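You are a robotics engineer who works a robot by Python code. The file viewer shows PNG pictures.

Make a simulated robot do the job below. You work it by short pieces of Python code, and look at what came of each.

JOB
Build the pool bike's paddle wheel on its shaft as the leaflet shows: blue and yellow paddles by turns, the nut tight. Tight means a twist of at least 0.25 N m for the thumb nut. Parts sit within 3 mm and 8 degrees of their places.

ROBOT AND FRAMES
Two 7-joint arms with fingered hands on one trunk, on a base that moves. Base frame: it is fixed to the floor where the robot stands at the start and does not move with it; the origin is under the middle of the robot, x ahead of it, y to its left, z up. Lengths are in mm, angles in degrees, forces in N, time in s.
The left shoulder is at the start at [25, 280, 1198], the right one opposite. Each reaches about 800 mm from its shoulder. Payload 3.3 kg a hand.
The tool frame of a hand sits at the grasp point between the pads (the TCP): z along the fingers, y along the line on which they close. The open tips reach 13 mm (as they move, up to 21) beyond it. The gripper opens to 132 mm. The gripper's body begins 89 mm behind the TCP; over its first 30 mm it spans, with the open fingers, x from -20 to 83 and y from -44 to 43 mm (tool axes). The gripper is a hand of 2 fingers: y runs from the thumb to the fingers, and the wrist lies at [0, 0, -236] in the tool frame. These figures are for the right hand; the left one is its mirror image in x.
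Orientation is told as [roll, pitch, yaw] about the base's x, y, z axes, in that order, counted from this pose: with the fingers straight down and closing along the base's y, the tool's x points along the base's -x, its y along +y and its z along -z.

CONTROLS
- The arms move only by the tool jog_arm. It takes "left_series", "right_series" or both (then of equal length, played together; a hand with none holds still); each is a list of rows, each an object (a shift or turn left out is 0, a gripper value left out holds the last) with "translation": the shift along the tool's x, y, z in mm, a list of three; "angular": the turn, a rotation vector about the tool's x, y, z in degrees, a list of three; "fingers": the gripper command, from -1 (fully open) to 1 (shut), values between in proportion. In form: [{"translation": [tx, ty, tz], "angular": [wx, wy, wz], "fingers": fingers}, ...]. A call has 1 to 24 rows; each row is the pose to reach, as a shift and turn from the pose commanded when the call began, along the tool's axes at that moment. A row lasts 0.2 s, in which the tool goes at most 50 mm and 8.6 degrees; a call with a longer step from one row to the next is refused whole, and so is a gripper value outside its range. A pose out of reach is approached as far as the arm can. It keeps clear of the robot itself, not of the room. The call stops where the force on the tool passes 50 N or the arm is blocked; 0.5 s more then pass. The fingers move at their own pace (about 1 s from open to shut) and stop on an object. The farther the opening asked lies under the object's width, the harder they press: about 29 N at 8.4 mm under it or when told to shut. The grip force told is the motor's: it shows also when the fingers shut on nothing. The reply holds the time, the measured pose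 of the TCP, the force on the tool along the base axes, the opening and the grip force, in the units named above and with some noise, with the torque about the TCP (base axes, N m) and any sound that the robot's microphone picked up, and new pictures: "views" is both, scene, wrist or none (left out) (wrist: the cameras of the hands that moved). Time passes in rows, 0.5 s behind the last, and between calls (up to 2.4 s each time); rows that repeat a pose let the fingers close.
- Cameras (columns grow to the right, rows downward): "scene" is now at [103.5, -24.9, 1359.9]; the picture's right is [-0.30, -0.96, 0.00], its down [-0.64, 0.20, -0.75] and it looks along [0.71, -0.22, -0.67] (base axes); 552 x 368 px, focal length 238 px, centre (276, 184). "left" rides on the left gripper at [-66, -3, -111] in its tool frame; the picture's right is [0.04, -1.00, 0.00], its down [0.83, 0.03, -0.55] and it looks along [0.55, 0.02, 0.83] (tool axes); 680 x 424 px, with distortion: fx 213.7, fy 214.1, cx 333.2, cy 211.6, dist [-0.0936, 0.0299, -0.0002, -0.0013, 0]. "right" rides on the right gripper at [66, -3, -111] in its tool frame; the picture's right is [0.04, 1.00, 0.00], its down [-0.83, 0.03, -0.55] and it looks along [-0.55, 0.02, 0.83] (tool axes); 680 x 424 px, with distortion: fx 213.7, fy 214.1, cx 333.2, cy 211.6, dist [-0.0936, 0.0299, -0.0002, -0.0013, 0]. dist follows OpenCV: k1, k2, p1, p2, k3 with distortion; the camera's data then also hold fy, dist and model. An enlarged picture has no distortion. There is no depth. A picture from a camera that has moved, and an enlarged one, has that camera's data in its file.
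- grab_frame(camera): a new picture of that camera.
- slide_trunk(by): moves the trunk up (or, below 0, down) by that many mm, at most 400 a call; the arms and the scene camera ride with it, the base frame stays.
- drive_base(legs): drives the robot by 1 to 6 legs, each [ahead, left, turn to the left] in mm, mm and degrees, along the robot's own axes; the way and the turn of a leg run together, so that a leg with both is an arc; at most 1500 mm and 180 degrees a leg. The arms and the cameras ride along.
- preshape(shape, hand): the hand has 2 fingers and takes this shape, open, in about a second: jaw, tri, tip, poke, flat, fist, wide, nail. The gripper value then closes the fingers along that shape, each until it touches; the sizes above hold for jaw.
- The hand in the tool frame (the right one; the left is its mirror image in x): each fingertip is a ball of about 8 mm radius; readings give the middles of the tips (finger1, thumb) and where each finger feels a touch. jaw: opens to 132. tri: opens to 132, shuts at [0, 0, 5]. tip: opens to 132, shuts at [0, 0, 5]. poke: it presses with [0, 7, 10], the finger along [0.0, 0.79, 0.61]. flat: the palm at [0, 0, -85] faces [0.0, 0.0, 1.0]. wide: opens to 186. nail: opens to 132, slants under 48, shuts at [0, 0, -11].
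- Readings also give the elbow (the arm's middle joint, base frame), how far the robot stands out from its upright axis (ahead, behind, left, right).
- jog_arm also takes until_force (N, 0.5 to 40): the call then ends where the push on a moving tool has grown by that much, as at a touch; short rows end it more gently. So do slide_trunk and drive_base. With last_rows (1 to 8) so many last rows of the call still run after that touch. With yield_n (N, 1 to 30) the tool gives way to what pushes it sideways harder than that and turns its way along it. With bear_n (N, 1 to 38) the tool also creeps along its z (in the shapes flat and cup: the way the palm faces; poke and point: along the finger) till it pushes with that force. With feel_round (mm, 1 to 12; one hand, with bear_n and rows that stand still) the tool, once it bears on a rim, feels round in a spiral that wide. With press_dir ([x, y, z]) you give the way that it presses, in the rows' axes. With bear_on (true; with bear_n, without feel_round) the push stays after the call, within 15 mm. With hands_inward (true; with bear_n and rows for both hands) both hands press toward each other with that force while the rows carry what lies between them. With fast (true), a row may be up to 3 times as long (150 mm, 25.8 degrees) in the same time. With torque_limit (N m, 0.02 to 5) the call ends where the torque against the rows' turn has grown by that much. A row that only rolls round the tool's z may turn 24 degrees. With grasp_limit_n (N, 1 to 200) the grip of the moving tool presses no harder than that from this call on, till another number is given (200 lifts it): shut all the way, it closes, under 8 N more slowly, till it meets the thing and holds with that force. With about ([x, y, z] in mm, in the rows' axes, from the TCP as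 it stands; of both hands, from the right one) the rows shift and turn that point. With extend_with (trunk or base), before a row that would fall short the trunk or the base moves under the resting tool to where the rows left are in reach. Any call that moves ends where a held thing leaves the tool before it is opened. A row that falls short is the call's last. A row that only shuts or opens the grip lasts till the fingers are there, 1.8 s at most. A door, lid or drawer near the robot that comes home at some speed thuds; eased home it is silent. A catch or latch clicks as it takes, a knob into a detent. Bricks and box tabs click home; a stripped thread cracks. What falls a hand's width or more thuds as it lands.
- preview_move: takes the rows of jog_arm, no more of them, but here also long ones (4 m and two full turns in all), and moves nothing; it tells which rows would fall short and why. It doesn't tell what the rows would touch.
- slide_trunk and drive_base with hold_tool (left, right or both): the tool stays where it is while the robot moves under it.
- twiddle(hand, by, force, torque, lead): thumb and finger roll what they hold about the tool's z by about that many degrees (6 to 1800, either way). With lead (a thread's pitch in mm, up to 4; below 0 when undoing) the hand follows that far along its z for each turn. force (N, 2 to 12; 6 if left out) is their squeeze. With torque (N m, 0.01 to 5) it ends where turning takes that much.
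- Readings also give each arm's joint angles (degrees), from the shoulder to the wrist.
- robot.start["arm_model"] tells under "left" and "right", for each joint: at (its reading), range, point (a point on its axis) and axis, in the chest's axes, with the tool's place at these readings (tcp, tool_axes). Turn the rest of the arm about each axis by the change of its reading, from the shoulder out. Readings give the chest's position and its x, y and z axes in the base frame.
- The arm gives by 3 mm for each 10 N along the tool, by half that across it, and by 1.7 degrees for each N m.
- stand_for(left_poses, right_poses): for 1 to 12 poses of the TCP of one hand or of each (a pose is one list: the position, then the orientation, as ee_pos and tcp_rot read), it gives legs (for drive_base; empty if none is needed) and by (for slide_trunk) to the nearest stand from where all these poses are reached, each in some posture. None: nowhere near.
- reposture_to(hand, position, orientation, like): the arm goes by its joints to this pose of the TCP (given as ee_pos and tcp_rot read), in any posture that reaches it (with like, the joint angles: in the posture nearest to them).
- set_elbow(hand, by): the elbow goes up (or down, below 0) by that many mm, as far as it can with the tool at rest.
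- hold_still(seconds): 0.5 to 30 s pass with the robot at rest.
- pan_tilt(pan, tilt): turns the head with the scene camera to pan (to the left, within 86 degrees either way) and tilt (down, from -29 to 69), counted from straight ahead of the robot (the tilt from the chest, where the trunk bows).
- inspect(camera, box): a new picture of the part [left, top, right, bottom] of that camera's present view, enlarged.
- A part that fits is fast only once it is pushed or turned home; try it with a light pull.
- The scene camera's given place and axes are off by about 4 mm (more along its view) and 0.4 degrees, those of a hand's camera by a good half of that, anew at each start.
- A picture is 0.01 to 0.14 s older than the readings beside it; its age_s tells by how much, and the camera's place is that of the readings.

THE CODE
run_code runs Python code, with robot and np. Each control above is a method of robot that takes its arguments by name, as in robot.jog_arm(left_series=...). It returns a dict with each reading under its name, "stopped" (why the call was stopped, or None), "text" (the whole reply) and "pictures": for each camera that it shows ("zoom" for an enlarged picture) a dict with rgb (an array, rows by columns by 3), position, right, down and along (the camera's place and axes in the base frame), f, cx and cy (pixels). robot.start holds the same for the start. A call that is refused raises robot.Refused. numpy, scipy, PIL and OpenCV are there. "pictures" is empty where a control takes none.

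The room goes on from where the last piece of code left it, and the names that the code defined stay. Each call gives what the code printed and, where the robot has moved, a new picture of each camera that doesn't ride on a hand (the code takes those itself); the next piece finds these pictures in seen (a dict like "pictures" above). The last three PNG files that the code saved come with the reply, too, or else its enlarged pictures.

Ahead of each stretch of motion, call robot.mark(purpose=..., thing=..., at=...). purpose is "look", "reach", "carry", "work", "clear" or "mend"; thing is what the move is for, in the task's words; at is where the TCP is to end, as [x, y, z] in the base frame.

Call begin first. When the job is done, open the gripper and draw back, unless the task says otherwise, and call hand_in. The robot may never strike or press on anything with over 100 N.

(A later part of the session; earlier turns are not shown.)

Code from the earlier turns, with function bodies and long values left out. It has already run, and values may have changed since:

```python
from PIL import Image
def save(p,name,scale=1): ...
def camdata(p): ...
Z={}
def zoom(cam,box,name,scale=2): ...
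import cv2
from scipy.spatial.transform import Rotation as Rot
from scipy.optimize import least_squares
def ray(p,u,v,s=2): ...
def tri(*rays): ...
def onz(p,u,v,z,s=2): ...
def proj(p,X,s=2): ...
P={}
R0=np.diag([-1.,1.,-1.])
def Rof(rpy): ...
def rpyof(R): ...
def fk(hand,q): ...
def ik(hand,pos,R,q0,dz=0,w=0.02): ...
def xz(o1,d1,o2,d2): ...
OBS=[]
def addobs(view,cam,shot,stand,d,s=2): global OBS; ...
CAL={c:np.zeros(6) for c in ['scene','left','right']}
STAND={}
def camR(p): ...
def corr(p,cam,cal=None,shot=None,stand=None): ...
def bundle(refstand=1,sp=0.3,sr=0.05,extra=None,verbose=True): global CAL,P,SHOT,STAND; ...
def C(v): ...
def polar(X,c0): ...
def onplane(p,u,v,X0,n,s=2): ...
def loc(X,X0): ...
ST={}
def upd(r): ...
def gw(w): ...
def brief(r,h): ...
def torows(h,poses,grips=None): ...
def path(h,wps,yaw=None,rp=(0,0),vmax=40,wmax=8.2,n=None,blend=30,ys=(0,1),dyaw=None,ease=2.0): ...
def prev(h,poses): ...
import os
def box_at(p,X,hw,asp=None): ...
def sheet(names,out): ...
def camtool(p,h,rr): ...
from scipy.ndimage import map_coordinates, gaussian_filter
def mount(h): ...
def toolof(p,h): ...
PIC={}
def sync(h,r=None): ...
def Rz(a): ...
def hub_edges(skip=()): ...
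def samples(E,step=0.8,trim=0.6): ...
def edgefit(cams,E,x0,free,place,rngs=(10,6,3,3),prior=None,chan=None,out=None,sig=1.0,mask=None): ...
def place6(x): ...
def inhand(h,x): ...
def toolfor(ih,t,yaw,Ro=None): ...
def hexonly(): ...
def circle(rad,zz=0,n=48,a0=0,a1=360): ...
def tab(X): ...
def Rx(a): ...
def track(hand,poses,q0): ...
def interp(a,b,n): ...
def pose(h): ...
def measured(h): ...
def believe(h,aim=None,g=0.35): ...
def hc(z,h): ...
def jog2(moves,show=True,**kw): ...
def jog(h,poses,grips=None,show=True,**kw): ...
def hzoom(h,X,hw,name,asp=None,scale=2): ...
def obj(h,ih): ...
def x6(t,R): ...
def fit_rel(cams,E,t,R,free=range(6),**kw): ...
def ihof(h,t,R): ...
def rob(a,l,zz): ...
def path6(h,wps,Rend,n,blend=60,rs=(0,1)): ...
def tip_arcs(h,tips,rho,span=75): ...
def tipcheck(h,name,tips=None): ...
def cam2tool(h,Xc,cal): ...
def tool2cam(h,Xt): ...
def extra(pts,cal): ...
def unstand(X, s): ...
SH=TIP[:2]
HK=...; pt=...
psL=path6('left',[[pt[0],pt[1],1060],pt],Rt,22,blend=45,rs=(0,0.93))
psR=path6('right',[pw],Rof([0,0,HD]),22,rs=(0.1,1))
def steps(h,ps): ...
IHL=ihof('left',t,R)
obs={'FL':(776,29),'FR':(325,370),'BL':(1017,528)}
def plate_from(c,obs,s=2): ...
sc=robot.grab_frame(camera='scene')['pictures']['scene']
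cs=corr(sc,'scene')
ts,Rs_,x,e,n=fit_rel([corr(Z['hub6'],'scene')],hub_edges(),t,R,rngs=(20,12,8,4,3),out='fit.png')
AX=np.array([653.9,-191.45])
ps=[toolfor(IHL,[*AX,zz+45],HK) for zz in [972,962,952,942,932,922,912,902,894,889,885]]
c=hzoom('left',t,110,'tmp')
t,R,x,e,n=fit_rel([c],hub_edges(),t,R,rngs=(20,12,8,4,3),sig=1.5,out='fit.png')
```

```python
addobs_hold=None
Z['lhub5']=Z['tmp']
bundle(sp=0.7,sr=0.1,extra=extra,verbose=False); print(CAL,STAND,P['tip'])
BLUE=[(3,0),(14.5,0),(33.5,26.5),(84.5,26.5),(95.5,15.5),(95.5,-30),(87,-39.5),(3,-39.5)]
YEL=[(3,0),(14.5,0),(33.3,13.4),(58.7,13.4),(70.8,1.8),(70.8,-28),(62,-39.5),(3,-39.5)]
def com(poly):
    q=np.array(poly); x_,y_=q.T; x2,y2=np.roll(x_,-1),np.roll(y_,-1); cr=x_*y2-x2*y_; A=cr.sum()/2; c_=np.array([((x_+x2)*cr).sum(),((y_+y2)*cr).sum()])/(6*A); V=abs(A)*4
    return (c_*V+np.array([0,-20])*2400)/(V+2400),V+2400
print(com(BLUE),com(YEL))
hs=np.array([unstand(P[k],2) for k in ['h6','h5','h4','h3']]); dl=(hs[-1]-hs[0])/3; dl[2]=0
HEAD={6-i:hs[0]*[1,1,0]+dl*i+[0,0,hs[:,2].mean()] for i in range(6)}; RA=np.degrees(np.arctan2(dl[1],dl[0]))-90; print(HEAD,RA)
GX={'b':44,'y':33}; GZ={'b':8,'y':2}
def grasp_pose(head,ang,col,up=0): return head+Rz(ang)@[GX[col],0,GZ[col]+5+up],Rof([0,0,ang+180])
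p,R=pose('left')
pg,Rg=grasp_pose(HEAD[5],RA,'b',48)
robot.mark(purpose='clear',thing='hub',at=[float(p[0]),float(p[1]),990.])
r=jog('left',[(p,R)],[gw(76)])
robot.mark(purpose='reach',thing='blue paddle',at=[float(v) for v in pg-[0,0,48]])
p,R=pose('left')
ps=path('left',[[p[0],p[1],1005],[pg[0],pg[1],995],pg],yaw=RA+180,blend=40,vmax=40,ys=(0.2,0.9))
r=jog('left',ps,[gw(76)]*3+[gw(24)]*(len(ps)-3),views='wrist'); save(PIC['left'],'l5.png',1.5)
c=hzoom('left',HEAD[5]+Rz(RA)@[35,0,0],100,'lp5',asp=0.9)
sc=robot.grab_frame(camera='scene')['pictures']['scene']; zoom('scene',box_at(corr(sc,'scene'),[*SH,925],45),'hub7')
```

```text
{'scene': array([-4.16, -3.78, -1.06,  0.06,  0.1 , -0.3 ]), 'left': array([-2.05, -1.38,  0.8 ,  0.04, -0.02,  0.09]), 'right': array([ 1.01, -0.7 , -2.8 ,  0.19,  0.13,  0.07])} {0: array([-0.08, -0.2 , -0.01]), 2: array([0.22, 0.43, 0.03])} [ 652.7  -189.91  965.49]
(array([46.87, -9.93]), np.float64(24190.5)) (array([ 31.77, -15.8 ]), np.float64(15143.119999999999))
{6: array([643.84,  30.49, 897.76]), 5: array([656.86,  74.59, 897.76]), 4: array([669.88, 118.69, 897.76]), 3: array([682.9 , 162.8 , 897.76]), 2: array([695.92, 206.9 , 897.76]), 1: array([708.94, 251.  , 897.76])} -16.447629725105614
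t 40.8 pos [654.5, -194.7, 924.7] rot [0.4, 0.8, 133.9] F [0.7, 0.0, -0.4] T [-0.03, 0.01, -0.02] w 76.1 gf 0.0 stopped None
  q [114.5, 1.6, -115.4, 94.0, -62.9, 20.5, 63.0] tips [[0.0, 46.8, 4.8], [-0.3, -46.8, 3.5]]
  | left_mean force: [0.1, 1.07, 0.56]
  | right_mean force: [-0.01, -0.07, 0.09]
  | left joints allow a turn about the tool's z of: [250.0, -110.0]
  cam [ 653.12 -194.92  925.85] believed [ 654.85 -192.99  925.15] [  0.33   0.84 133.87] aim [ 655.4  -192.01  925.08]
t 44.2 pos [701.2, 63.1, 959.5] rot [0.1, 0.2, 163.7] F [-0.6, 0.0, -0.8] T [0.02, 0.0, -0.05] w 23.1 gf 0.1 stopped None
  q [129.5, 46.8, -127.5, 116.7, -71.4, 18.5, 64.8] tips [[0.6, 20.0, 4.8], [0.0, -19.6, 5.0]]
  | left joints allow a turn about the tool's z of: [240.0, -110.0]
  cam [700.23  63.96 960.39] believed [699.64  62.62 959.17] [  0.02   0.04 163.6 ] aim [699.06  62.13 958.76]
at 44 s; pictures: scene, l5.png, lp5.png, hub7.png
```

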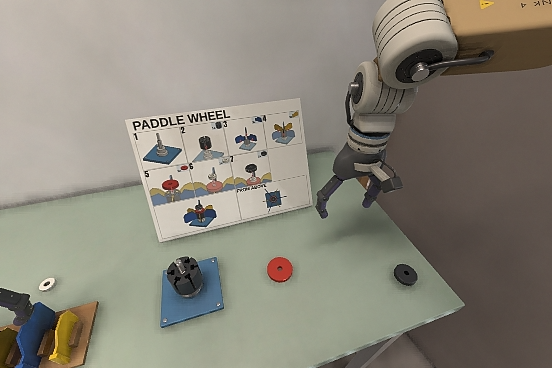

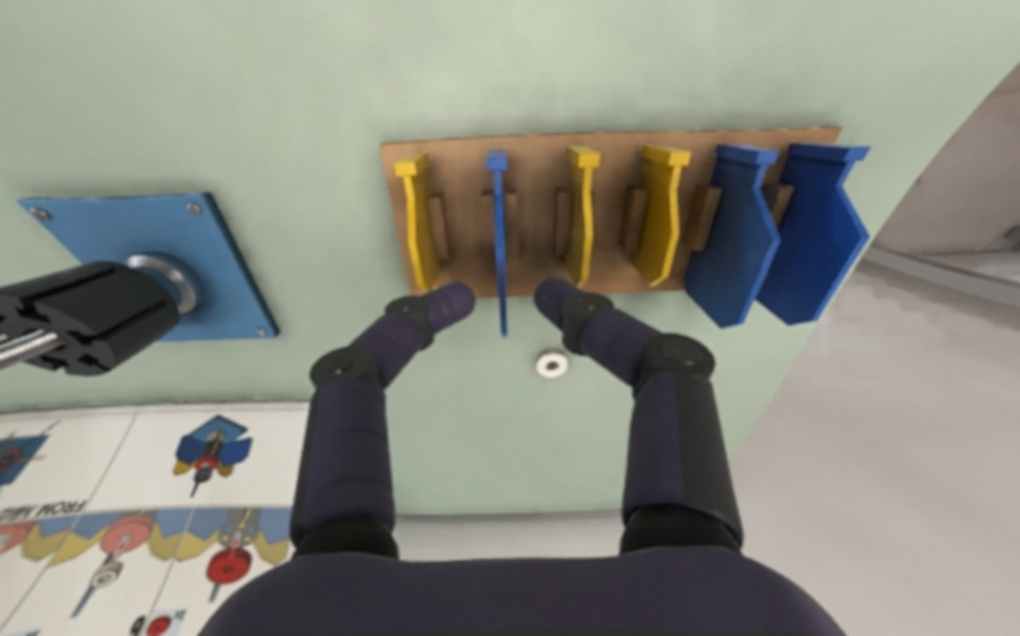

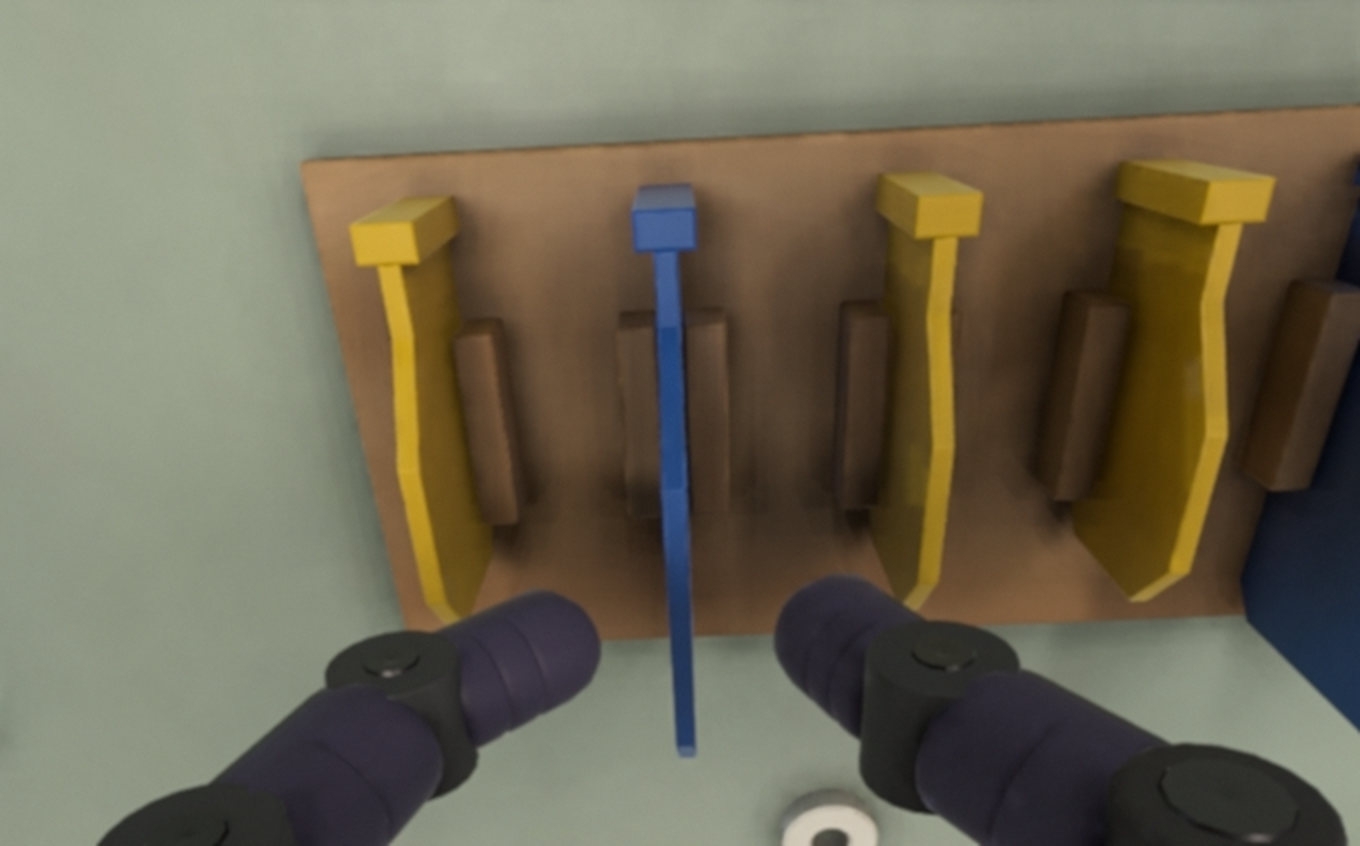

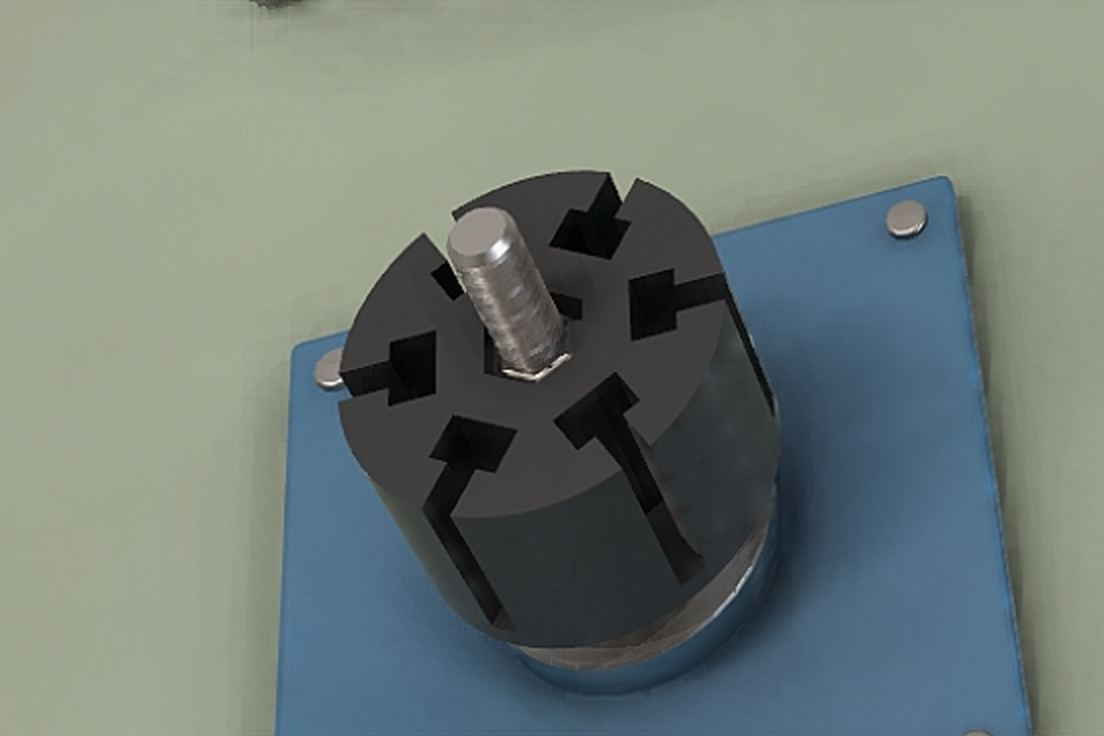

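```python
def paddle_edges(col,parts='hbv'):
    E=[]; o=BLUE if col=='b' else YEL
    if 'h' in parts:
        q=[(3,2,0),(3,5,0),(-3,5,0),(-3,-5,0),(3,-5,0),(3,-2,0)]; E+=list(zip(q[:-1],q[1:]))
    if 'v' in parts:
        E+=[((-3,5,0),(-3,5,-38)),((-3,-5,0),(-3,-5,-38)),((-3,-5,-38),(-3,5,-38))]
    if 'b' in parts:
        for s_ in (2,-2):
            q=[(a,s_,b) for a,b in o[:4]]; E+=list(zip(q[:-1],q[1:]))
    return E
c1=hzoom('left',HEAD[5]+[0,0,-10],40,'lh5',asp=0.62); c2=hzoom('left',HEAD[2]+Rz(RA)@[35,15,0],110,'lh2',asp=0.8)
t,R,x,e,n=fit_rel([c,c1],paddle_edges('b'),HEAD[5],Rz(RA),free=[0,1,3,5],rngs=(14,8,4,3),sig=1.5,out='fit.png'); print(x,e,n)
p,Rt=pose('left'); print(ihof('left',t,R)[1])
```

```text
[ 0.37 -0.82  0.   -0.1   0.    0.13] 0.24694975162353894 530
[-44.1    1.4   61.38]
at 44 s; pictures: lh5.png, lh2.png, fit.png
```

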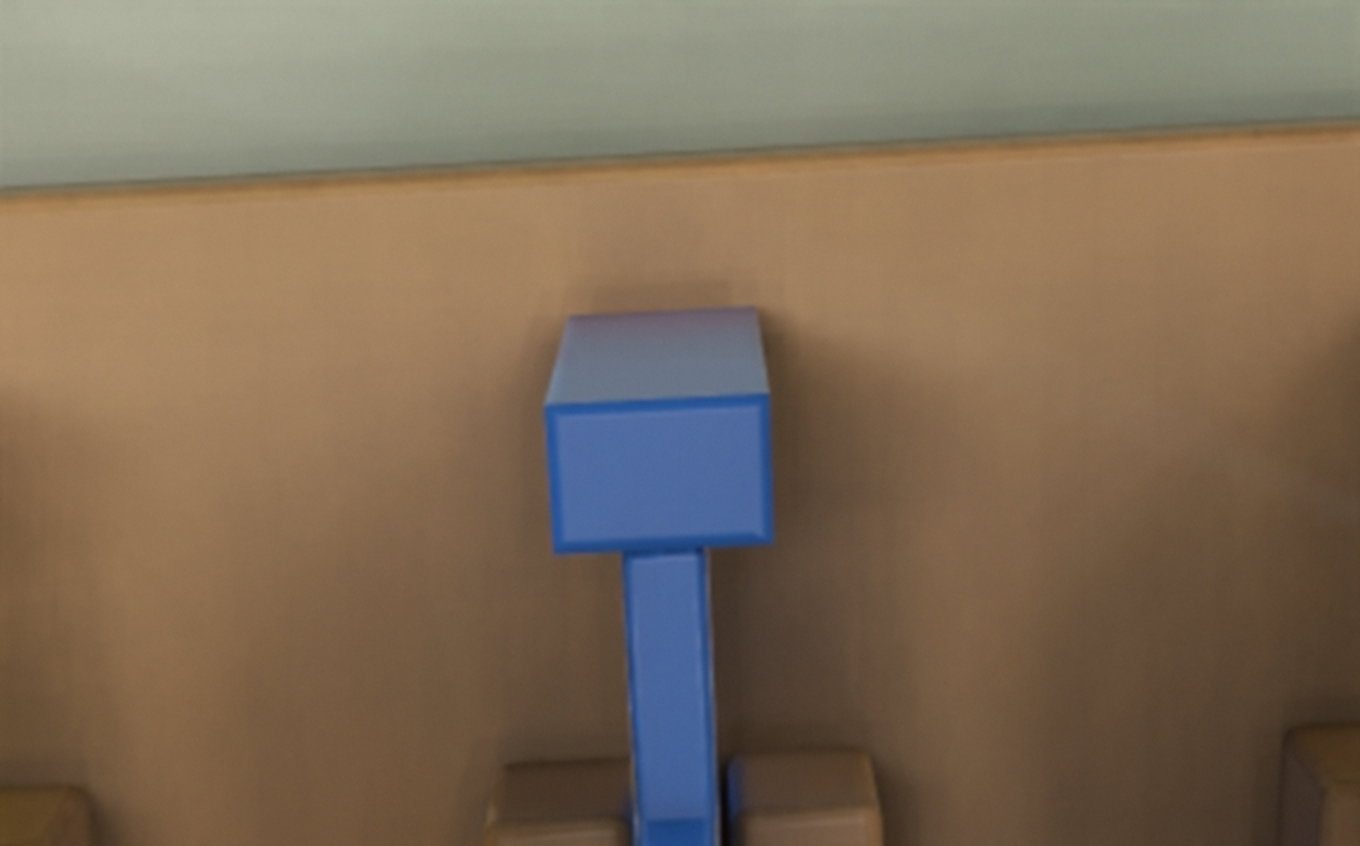

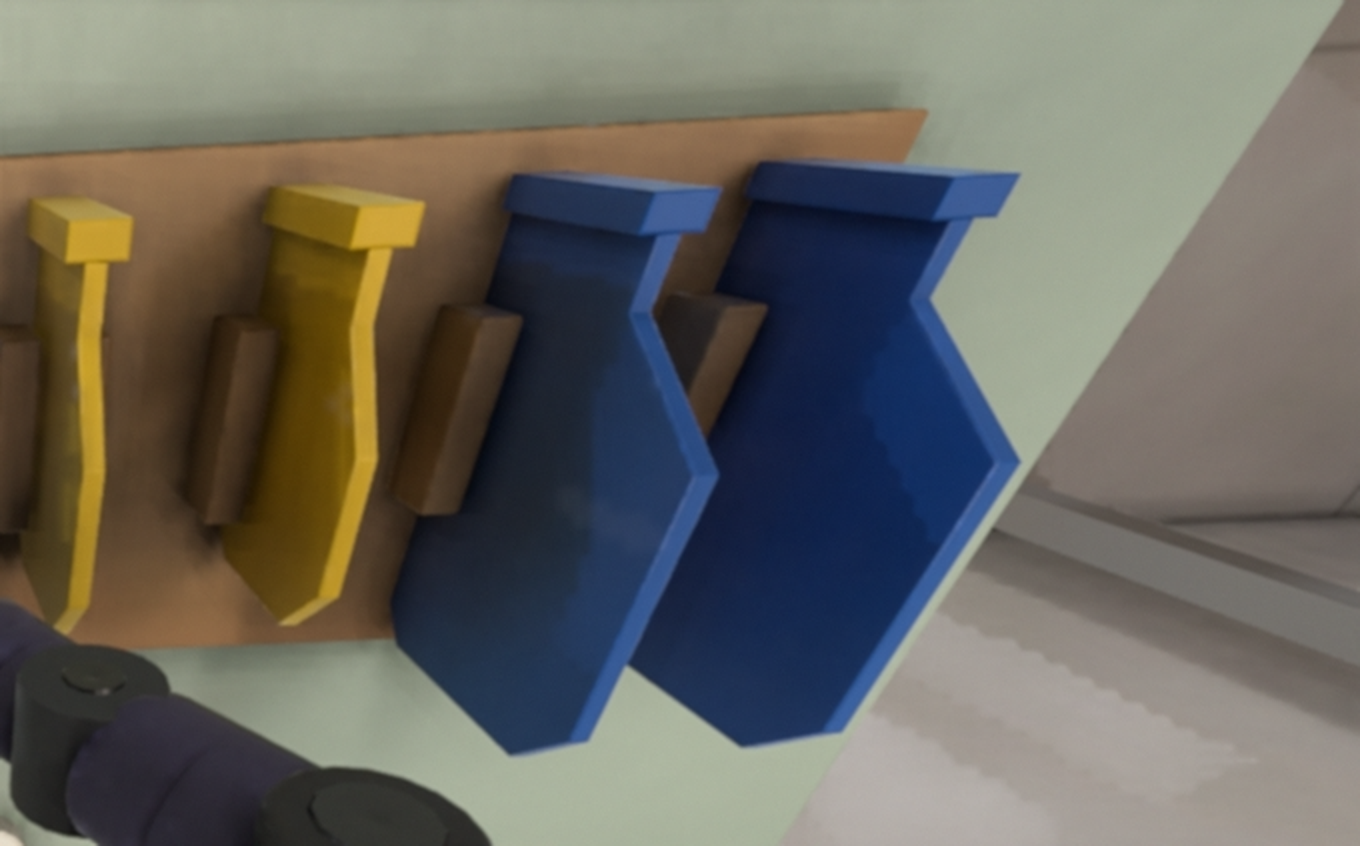

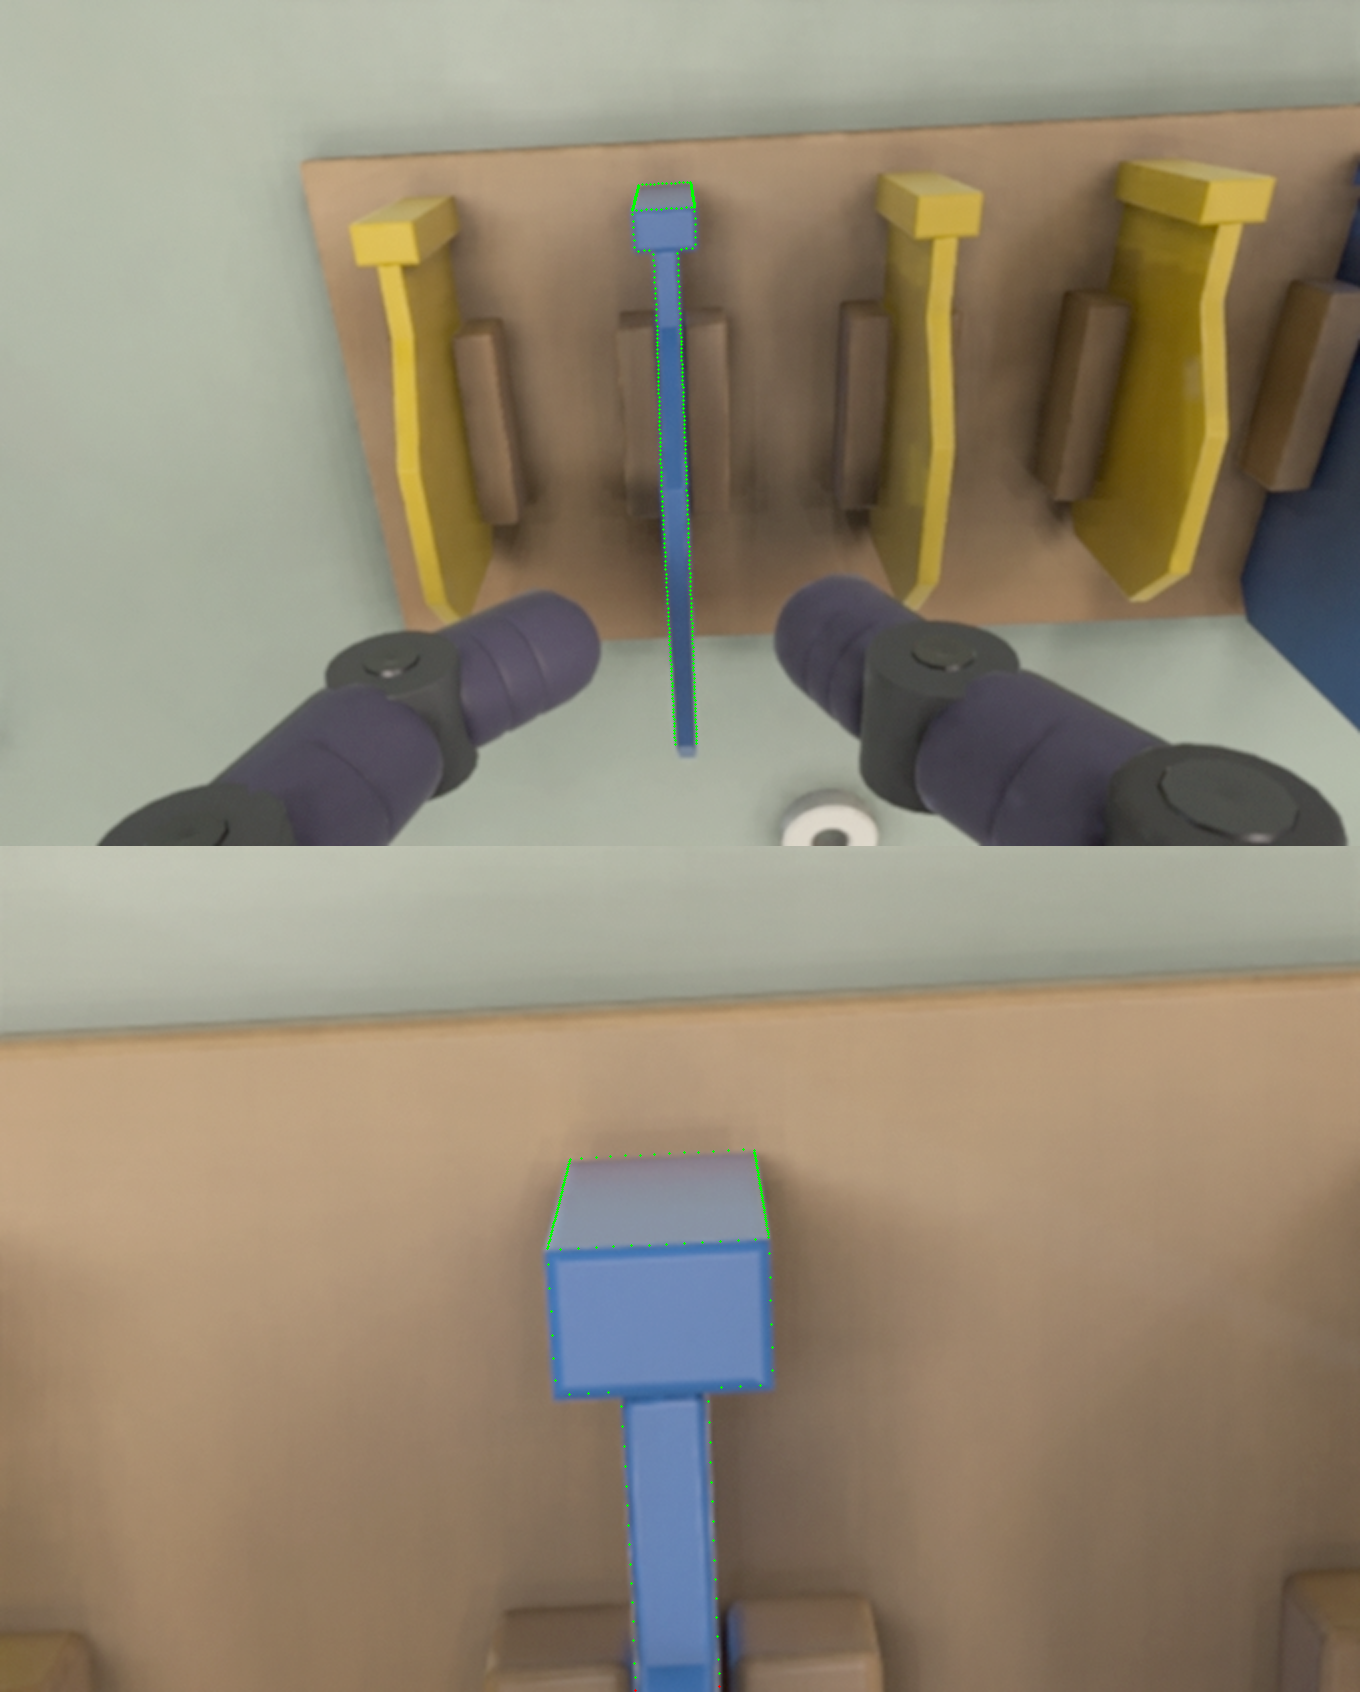

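```python
T5,R5=t,R
Lr=Rz(RA)@[0,1,0]; Ar=Rz(RA)@[1,0,0]
for k,col,pts in [(2,'b',[(657,236),(631,314),(693,476),(571,742),(510,755)]),(1,'b',[(946,221),(911,300),(996,462),(821,733),(745,747)]),(3,'y',[(368,250),(351,321),(355,461),(321,598),(281,624)])]:
    tk,Rk,x,e,n=fit_rel([c2],paddle_edges(col,'h')+[((-3,-5,0),(-3,-5,-38)),((3,-5,0),(3,-5,-38))],HEAD[k],Rz(RA),free=[0,1],rngs=(10,6,3),sig=1.5); print(k,x,e)
    print(np.array([loc(onplane(c2,*uv,tk-2*Lr,Lr),tk) for uv in pts])[:,[0,2]].T)
print('kinks',loc(onz(c1,675,819,T5[2]),T5),[loc(onz(c,*uv,T5[2]+26.5),T5) for uv in [(675,486),(686,746)]],loc(onz(c,686,755,T5[2]+15.5),T5))
GX={'b':45,'y':32}
pg,Rg=grasp_pose(T5,rpyof(R5@R0)[2],'b')
ps=path('left',[pg],yaw=rpyof(Rg)[2],vmax=18)
r=jog('left',ps+[ps[-1]]*2,[gw(18)]*(len(ps)+1)+[1],grasp_limit_n=15,views='wrist'); save(PIC['left'],'l6.png',1.5)
c=hzoom('left',T5+Rz(RA)@[28,0,0],150,'lp5b',asp=0.75); c1=hzoom('left',T5+[0,0,-10],55,'lh5b',asp=0.62)
t,R,x,e,n=fit_rel([c,c1],paddle_edges('b'),T5,R5,free=range(6),rngs=(14,8,4,3),sig=1.5,out='fit.png'); print(x,e,n); print(ihof('left',t,R)[1])
os.remove('lp5b.png'); os.remove('lh5b.png')
```

```text
2 [ 0.16 -1.45  0.    0.    0.    0.  ] 0.23238974473038765
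[[ 3.35 14.91 33.83 83.82 95.34]
 [-0.14  0.9  26.06 26.88 14.97]]
1 [ 0.02 -1.81  0.    0.    0.    0.  ] 0.04696767654758452
[[ 3.33 14.87 33.67 84.3  95.07]
 [-0.6   0.65 26.15 26.28 15.51]]
3 [ 0.29 -1.34  0.    0.    0.    0.  ] 0.2451457191021923
[[ 3.3  14.09 33.8  58.88 70.47]
 [-0.19 -0.01 12.75 13.75  1.94]]
kinks [15.1  -0.06  0.  ] [array([33.22,  0.26, 26.5 ]), array([84.37,  0.22, 26.5 ])] [94.8  -0.01 15.5 ]
t 46.5 pos [700.1, 60.5, 908.9] rot [0.1, 0.2, 163.7] F [1.0, -0.1, -0.7] T [-0.01, -0.03, 0.04] w 0.0 gf 14.7 stopped None
  q [121.3, 46.7, -128.5, 116.5, -66.9, 10.7, 65.4] tips [[-0.1, 7.4, 5.0], [0.1, -7.0, 3.9]]
  | left_mean force: [0.41, -0.23, 0.14]
  | left_touch: [[-0.7, 3.6, 4.8], [-0.4, -1.1, 5.0]]
  | right_mean force: [0.04, -0.14, 0.13]
  | left joints allow a turn about the tool's z of: [240.0, -110.0]
  cam [699.01  61.37 911.47] believed [699.95  61.01 910.56] [  0.01   0.04 163.68] aim [700.16  61.06 910.76]
[ 0.61 -0.36  6.85  2.53 -0.18 -0.07] 0.2227263636193188 514
[-44.2    0.25   5.92]
at 46 s; pictures: scene, l6.png, fit.png
```

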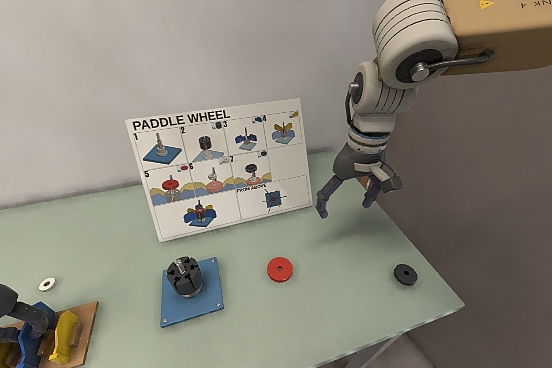

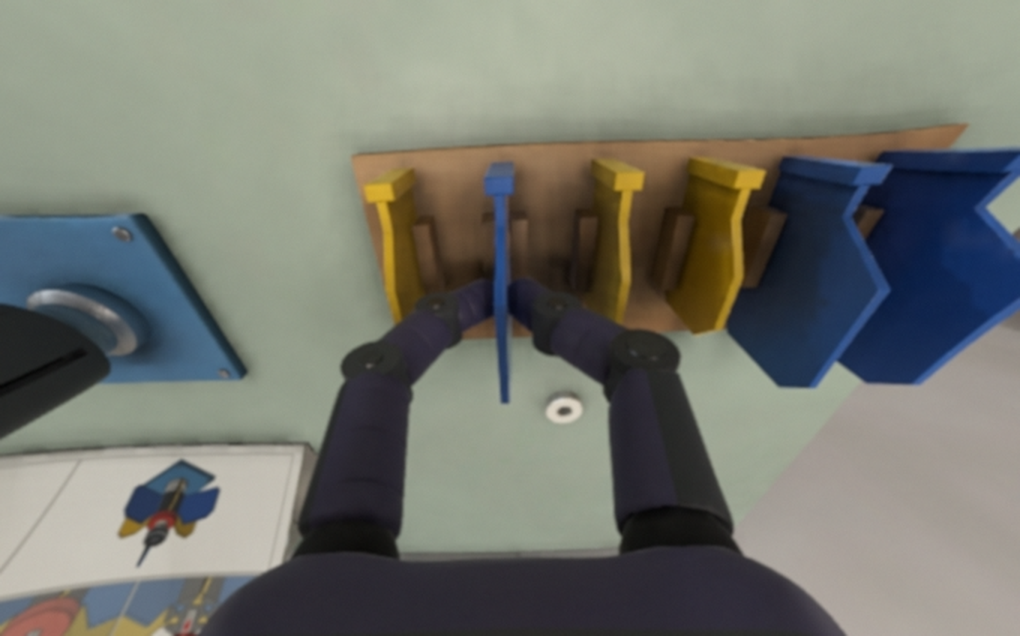

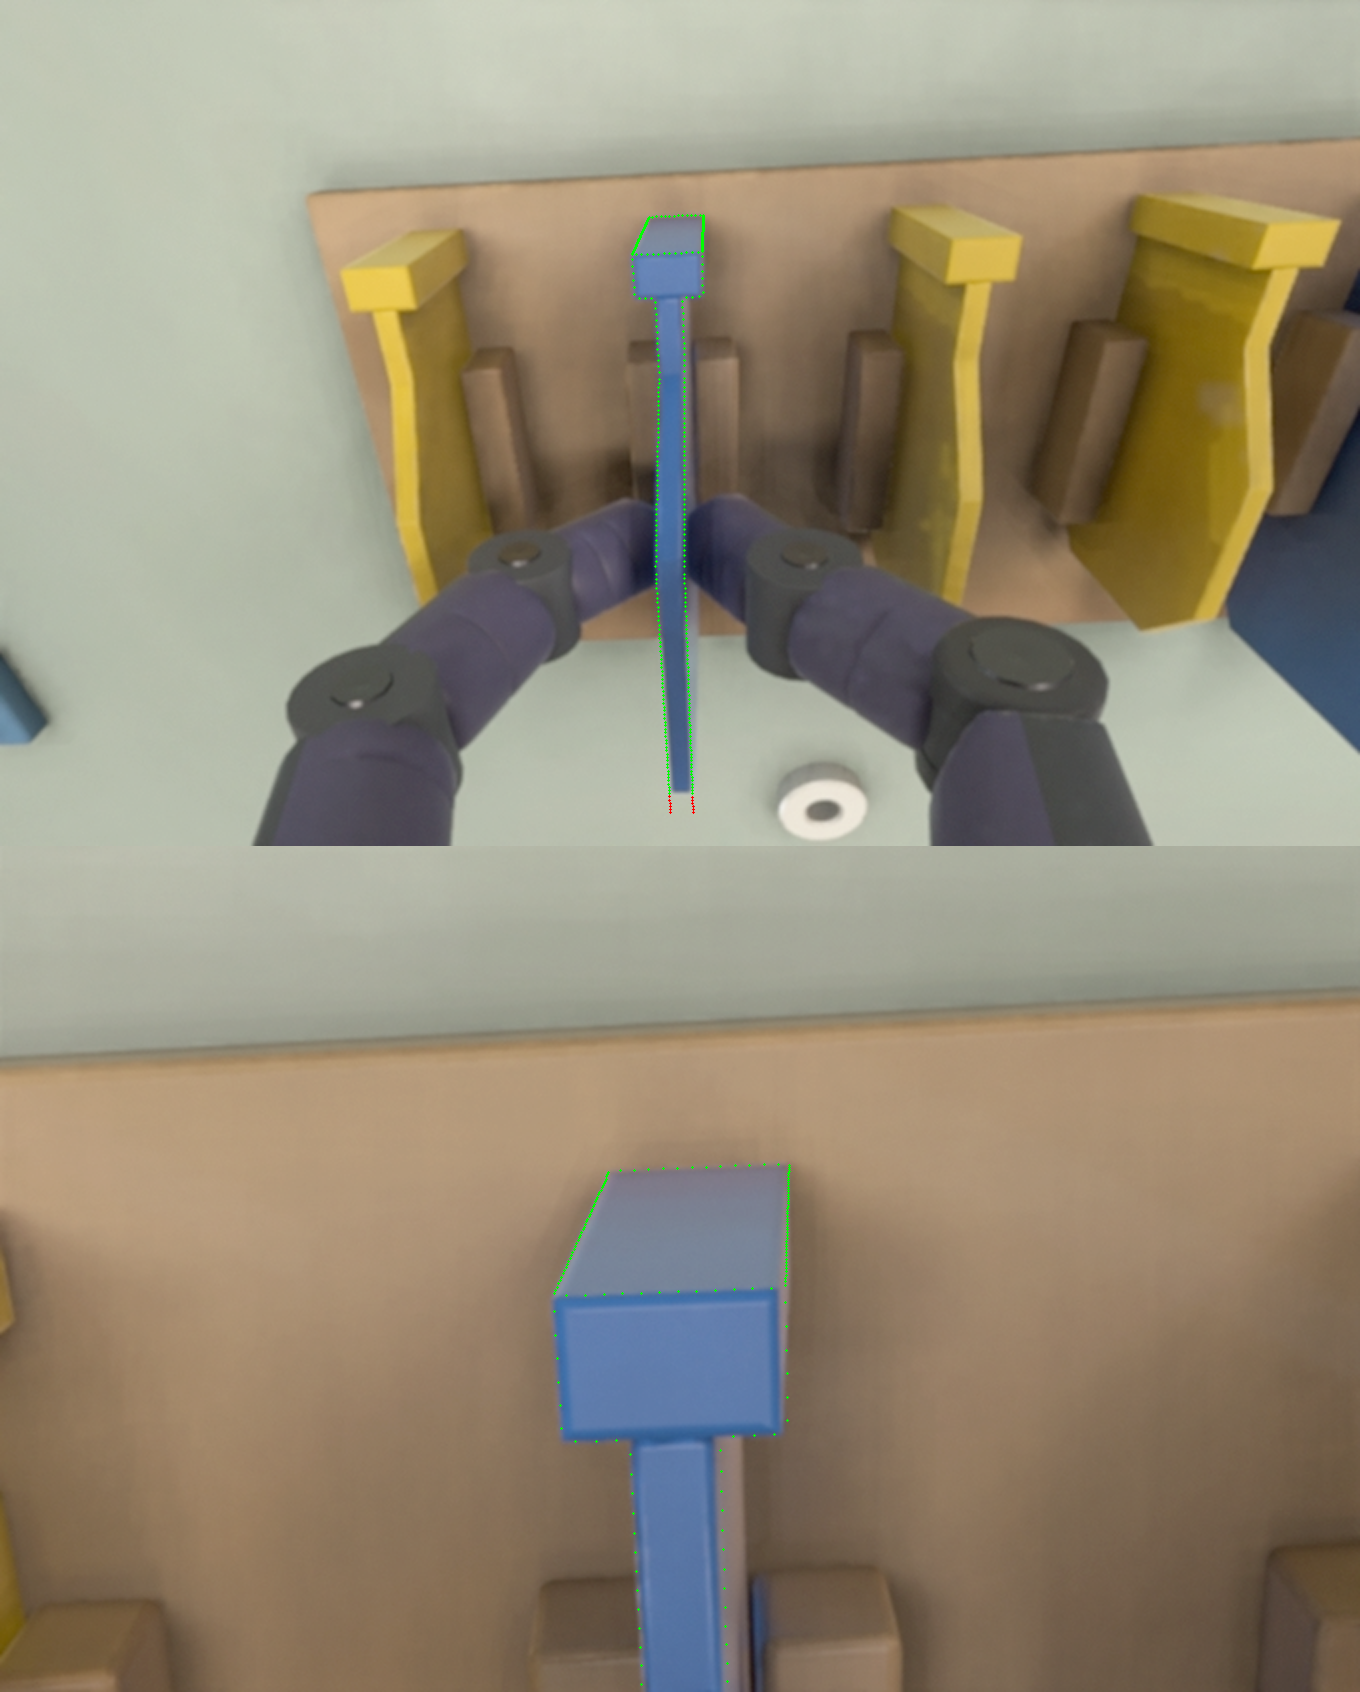

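```python
from matplotlib.path import Path as MPath
```

```text
Traceback (most recent call last):
  File "code44", line 1, in <module>
    from matplotlib.path import Path as MPath
ModuleNotFoundError: No module named 'matplotlib'
at 46 s; pictures: none, as the robot has not moved
```

```python
BLUE=[(3,0),(15,0),(33.5,26.5),(84.3,26.5),(95.1,15.5),(95.1,-30),(86,-39.5),(3,-39.5)]
YEL=[(3,0),(15,0),(33.5,13.4),(58.8,13.4),(70.3,1.9),(70.3,-28),(60,-39.5),(3,-39.5)]
def inpoly(q,pts):
    q=np.array(q,float); x_,y_=pts[...,0],pts[...,1]; ins=np.zeros(x_.shape,bool)
    for (a,b),(c_,d) in zip(q,np.roll(q,-1,0)):
        if b!=d: ins^=((b>y_)!=(d>y_))&(x_<(c_-a)*(y_-b)/(d-b)+a)
    return ins
def paddle_samples(col,camloc,zmin=-99,hide=None):
    o=BLUE if col=='b' else YEL; E=[]
    for s_ in (2,-2):
        q=[(a,s_,b) for a,b in o[:6]]; E+=list(zip(q[:-1],q[1:]))
    Ec=[((a,-2,b),(a,2,b)) for a,b in o[1:6]]
    for zz in (0,-38.3):
        q=[(3,2,zz),(3,5,zz),(-3,5,zz),(-3,-5,zz),(3,-5,zz),(3,-2,zz)]; Ec+=list(zip(q[:-1],q[1:]))
    E+=[((a,b,0),(a,b,-38.3)) for a in(3,-3) for b in(5,-5)]
    S1,D1=samples(E,1.5,1.0); S2,D2=samples(Ec,0.3,0.7); S=np.r_[S1,S2]; D=np.r_[D1,D2]
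    v=camloc-S; v/=np.linalg.norm(v,axis=1)[:,None]; ts=np.r_[np.arange(0.3,12,0.3),np.arange(12,110,1.)]
    Q=S[:,None,:]+v[:,None,:]*ts[None,:,None]
    blade=(np.abs(Q[...,1])<1.98)&inpoly(o,Q[...,[0,2]])&inpoly(o,Q[...,[0,2]]+[0,0.03])
    head=(np.abs(Q[...,0])<2.98)&(np.abs(Q[...,1])<4.98)&(Q[...,2]<-0.02)&(Q[...,2]>-38.28)
    ok=~(blade|head).any(1)&(S[:,2]>zmin)
    if hide is not None: ok&=~hide(Q).any(1)
    return S[ok],D[ok]
def edgefit2(items,x0,free,place,rngs=(10,6,3,3),prior=None,out=None,thr=0.12):
    """items: (picture,S,D,sigma,weight)"""
    x=np.array(x0,float); free=list(free)
    ims=[gaussian_filter(np.sqrt(np.asarray(it[0]['rgb'],float)+4),(it[3],it[3],0)) for it in items]
    def pr_(it,x):
        R,t=place(x); X=it[1]@R.T+t; return proj(it[0],X,1),proj(it[0],X+0.1*it[2]@R.T,1)
    for rg in rngs:
        M=[]
        for it,im in zip(items,ims):
            u,u2=pr_(it,x); d=u2-u; dn=np.linalg.norm(d,axis=1); d/=dn[:,None]; n=np.c_[-d[:,1],d[:,0]]
            ts=np.arange(-rg,rg+.01,.25); pts=u[:,None,:]+ts[None,:,None]*n[:,None,:]-0.5
            prof=np.stack([map_coordinates(im[...,k],[pts[...,1],pts[...,0]],order=1,mode='nearest') for k in range(3)],-1)
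            g=np.linalg.norm(np.gradient(prof,axis=1),axis=-1)*4; i=(g*np.exp(-(ts/(1.2*rg))**2)).argmax(1); gm=g[np.arange(len(i)),i]
            H_,W_=im.shape[:2]; ok=(gm>thr)&(i>0)&(i<len(ts)-1)&(u[:,0]>3)&(u[:,0]<W_-3)&(u[:,1]>3)&(u[:,1]<H_-3)
            M.append((u+ts[i][:,None]*n,n,ok,np.minimum(1,gm/0.4)*it[4]*np.sqrt(np.minimum(1,dn/np.percentile(dn,90)))))
        def f(y):
            xx=x.copy(); xx[free]=y; res=[(((pr_(it,xx)[0]-m[0])*m[1]).sum(1)*m[3])[m[2]] for it,m in zip(items,M)]
            if prior is not None: res.append(np.repeat(prior(xx),100)/10)
            return np.concatenate(res)
        s=least_squares(f,x[free],loss='cauchy',f_scale=max(0.6,rg/5)); x[free]=s.x
    if out:
        tiles=[]
        for it,m in zip(items,M):
            im=cv2.resize(np.clip(255*(np.asarray(it[0]['rgb'])/255.)**0.7,0,255).astype(np.uint8),None,fx=1.5,fy=1.5,interpolation=cv2.INTER_CUBIC)
            for (a,b),ok in zip(pr_(it,x)[0]*1.5,m[2]): cv2.circle(im,(int(a),int(b)),1,(0,255,0) if ok else (255,0,0),-1)
            tiles.append(im)
        cols=1 if len(tiles)==1 else 2; sh=Image.new('RGB',(1020*cols,636*((len(tiles)+cols-1)//cols)))
        for i,t_ in enumerate(tiles): sh.paste(Image.fromarray(t_),((i%cols)*1020,(i//cols)*636))
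        sh.save(out)
    return x,round(float(np.mean(np.minimum(np.abs(s.fun),2))),2),len(s.fun)
def finger_hide(h,t,R):
    """capsules of the fingers, in the object's frame"""
    p,Rt=pose(h); segs=[]
    for T in ST[h+'_fingertips']:
        T=np.array(T); s_=np.sign(T[1]); k=[T,T+[0,s_*19,-14],np.array([0,s_*(abs(T[1])*.4+41),-42]),np.array([0,s_*33,-95])]
        for (a,b),rad in zip(zip(k[:-1],k[1:]),(9.5,13,15)): segs.append((R.T@(p+Rt@a-t),R.T@(p+Rt@b-t),rad))
    def hide(Q):
        m=np.zeros(Q.shape[:2],bool)
        for a,b,rad in segs:
            d=b-a; u=np.clip(((Q-a)@d)/(d@d),0,1); m|=np.linalg.norm(Q-a-u[...,None]*d,axis=-1)<rad
        return m
    return hide
def fit_paddle(cams,col,t,R,pivot=None,sd=(3,3,0.5,5,5,5),rngs=(12,8,5,3,3),out=None,zmin=-99,hide=True,ws=None):
    pv=np.array([GX[col],0,GZ[col]],float) if pivot is None else np.array(pivot,float)
    def pl_(x):
        Rn=R@Rot.from_rotvec(np.radians(x[3:6])).as_matrix(); return Rn,np.array(t)+R@(pv+x[:3])-Rn@pv
    x=np.zeros(6)
    for rg in (rngs[:2],rngs[2:]):
        Rn,tn=pl_(x); hd=finger_hide('left',tn,Rn) if hide else None
        items=[(c_,*paddle_samples(col,Rn.T@(c_['position']-tn),zmin,hd),1.5 if c_['rgb'].shape[1]>600 else 1.0,1.0 if ws is None else ws[i]) for i,c_ in enumerate(cams)]
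        x,e,n=edgefit2(items,x,range(6),pl_,rg,prior=lambda x:2*x/np.array(sd),out=out)
    Rn,tn=pl_(x); return tn,Rn,x,e,n
t,R,x,e,n=fit_paddle([c,c1],'b',T5,R5,out='fit.png'); print(x,e,n); IHP=ihof('left',t,R); print(IHP[1],Rot.from_matrix(IHP[0]).as_euler('xyz',degrees=True))
```

```text
[ 1.64 -0.9   1.02  2.9   0.21  0.03] 0.21 1187
[-43.21   0.42  11.57] [-177.18   -0.25   -0.04]
at 46 s; pictures: none, as the robot has not moved
```

View /workdir/runs/start0/fit.png

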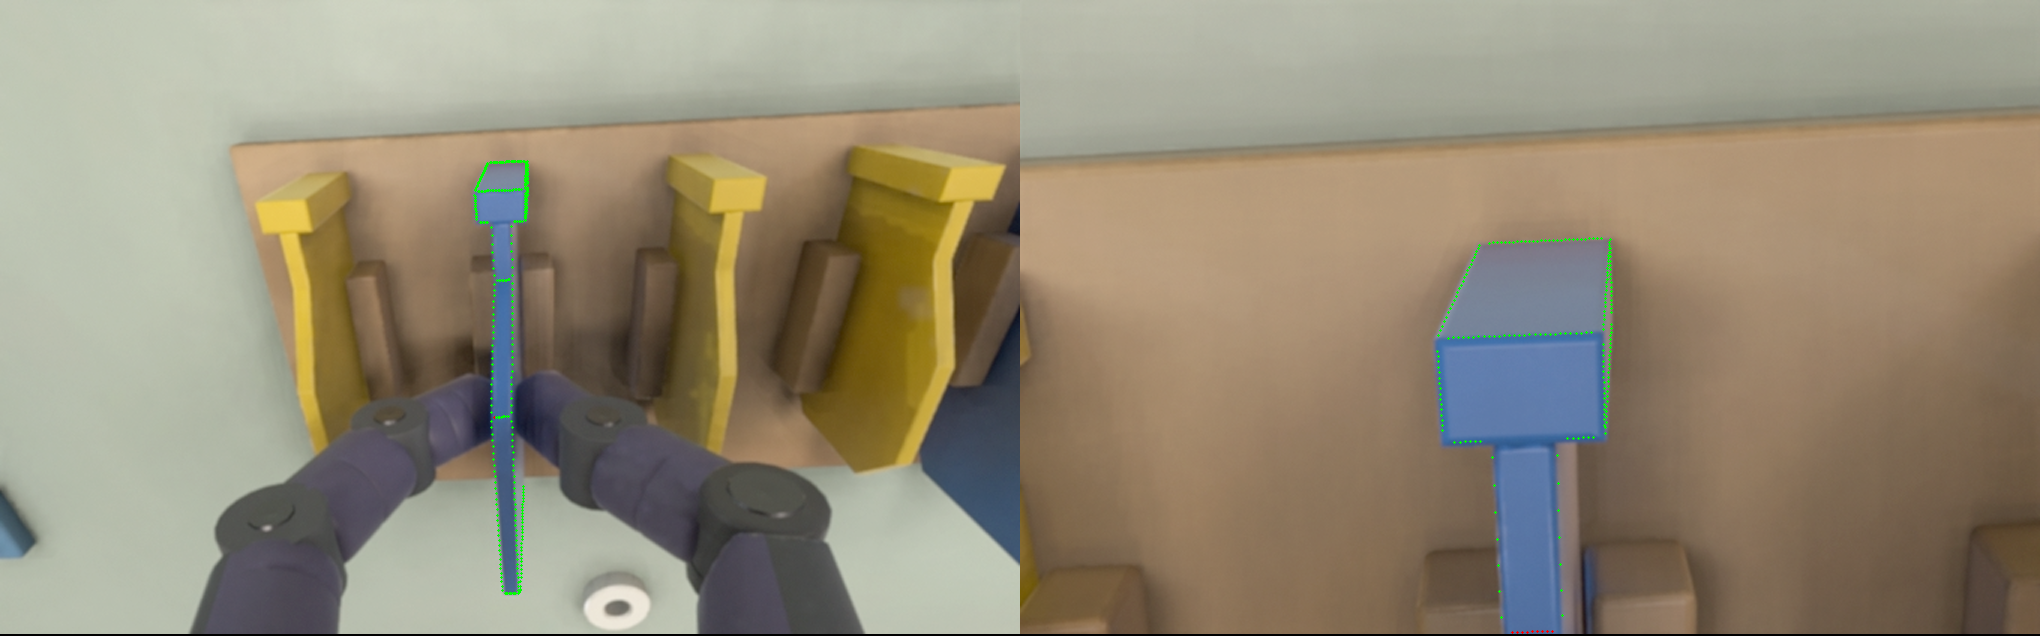

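```python
HUB=np.array([654.2,-191.0,935.2]); HA=13.95
def slot(th,up=0,hub=None,ha=None):
    hub=HUB if hub is None else hub; ha=HA if ha is None else ha
    a=ha-30+th; return hub+Rz(a)@[18,0,up],a
def carry_path(th,ih,zc,dyaw_hint,up=46,n=None):
    ts,a=slot(th,up); pt,Rt=toolfor(ih,ts,a); e=rpyof(Rt); p0,R0_=pose('left'); y0=rpyof(R0_)[2]
    dy=(e[2]-y0-dyaw_hint+180)%360-180+dyaw_hint
    wps=[[p0[0],p0[1],zc],[pt[0],pt[1],zc],pt]
    Ltot=(zc-p0[2])+np.linalg.norm(pt[:2]-p0[:2])+(zc-pt[2])-30
    return path('left',wps,dyaw=dy,rp=e[:2],blend=38,vmax=36,ys=(72/Ltot,1-22/Ltot),n=n),pt
ps,pt=carry_path(-90,IHP,1032,-90); print(len(ps),steps('left',ps),pt); prev('left',ps)
robot.mark(purpose='carry',thing='blue paddle',at=[float(v) for v in pt-[0,0,46]])
r=jog('left',ps,views='wrist'); save(PIC['left'],'l7.png',1.5)
t,R=obj('left',IHP)
cA=hzoom('left',t+R@[28,0,0],150,'a',asp=0.75); cB=hzoom('left',HUB+[0,0,10],75,'b',asp=0.8)
sc=robot.grab_frame(camera='scene')['pictures']['scene']; zoom('scene',box_at(corr(sc,'scene'),t+R@[25,0,-30],66),'c'); cC=corr(Z['c'],'scene'); os.remove('a.png')
```

```text
16 (np.float64(31.925791551875186), np.float64(8.004592470236734)) [ 638.22 -250.04  992.93]
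every row is in reach
left fingertips at the last pose, as now bent (base frame): [[630.0, -248.0, 988.0], [644.0, -253.0, 988.0]]
t 50.9 pos [638.0, -249.5, 991.8] rot [2.9, 0.0, 73.9] F [-0.2, 0.4, -0.3] T [-0.01, 0.0, 0.01] w 0.0 gf 15.5 stopped None
  q [125.9, -11.9, -120.2, 78.5, -58.5, 42.9, 3.3] tips [[-0.1, 7.4, 5.0], [0.1, -7.0, 3.9]]
  | left_touch: [[0.1, 2.7, 4.8], [0.0, -1.4, 6.0]]
  | left joints allow a turn about the tool's z of: [20.0, -180.0]
  cam [ 636.43 -248.35  991.61] believed [ 637.87 -249.65  992.5 ] [ 2.85  0.16 73.93] aim [ 638.22 -250.04  992.93]
at 51 s; pictures: scene, l7.png, b.png, c.png
```

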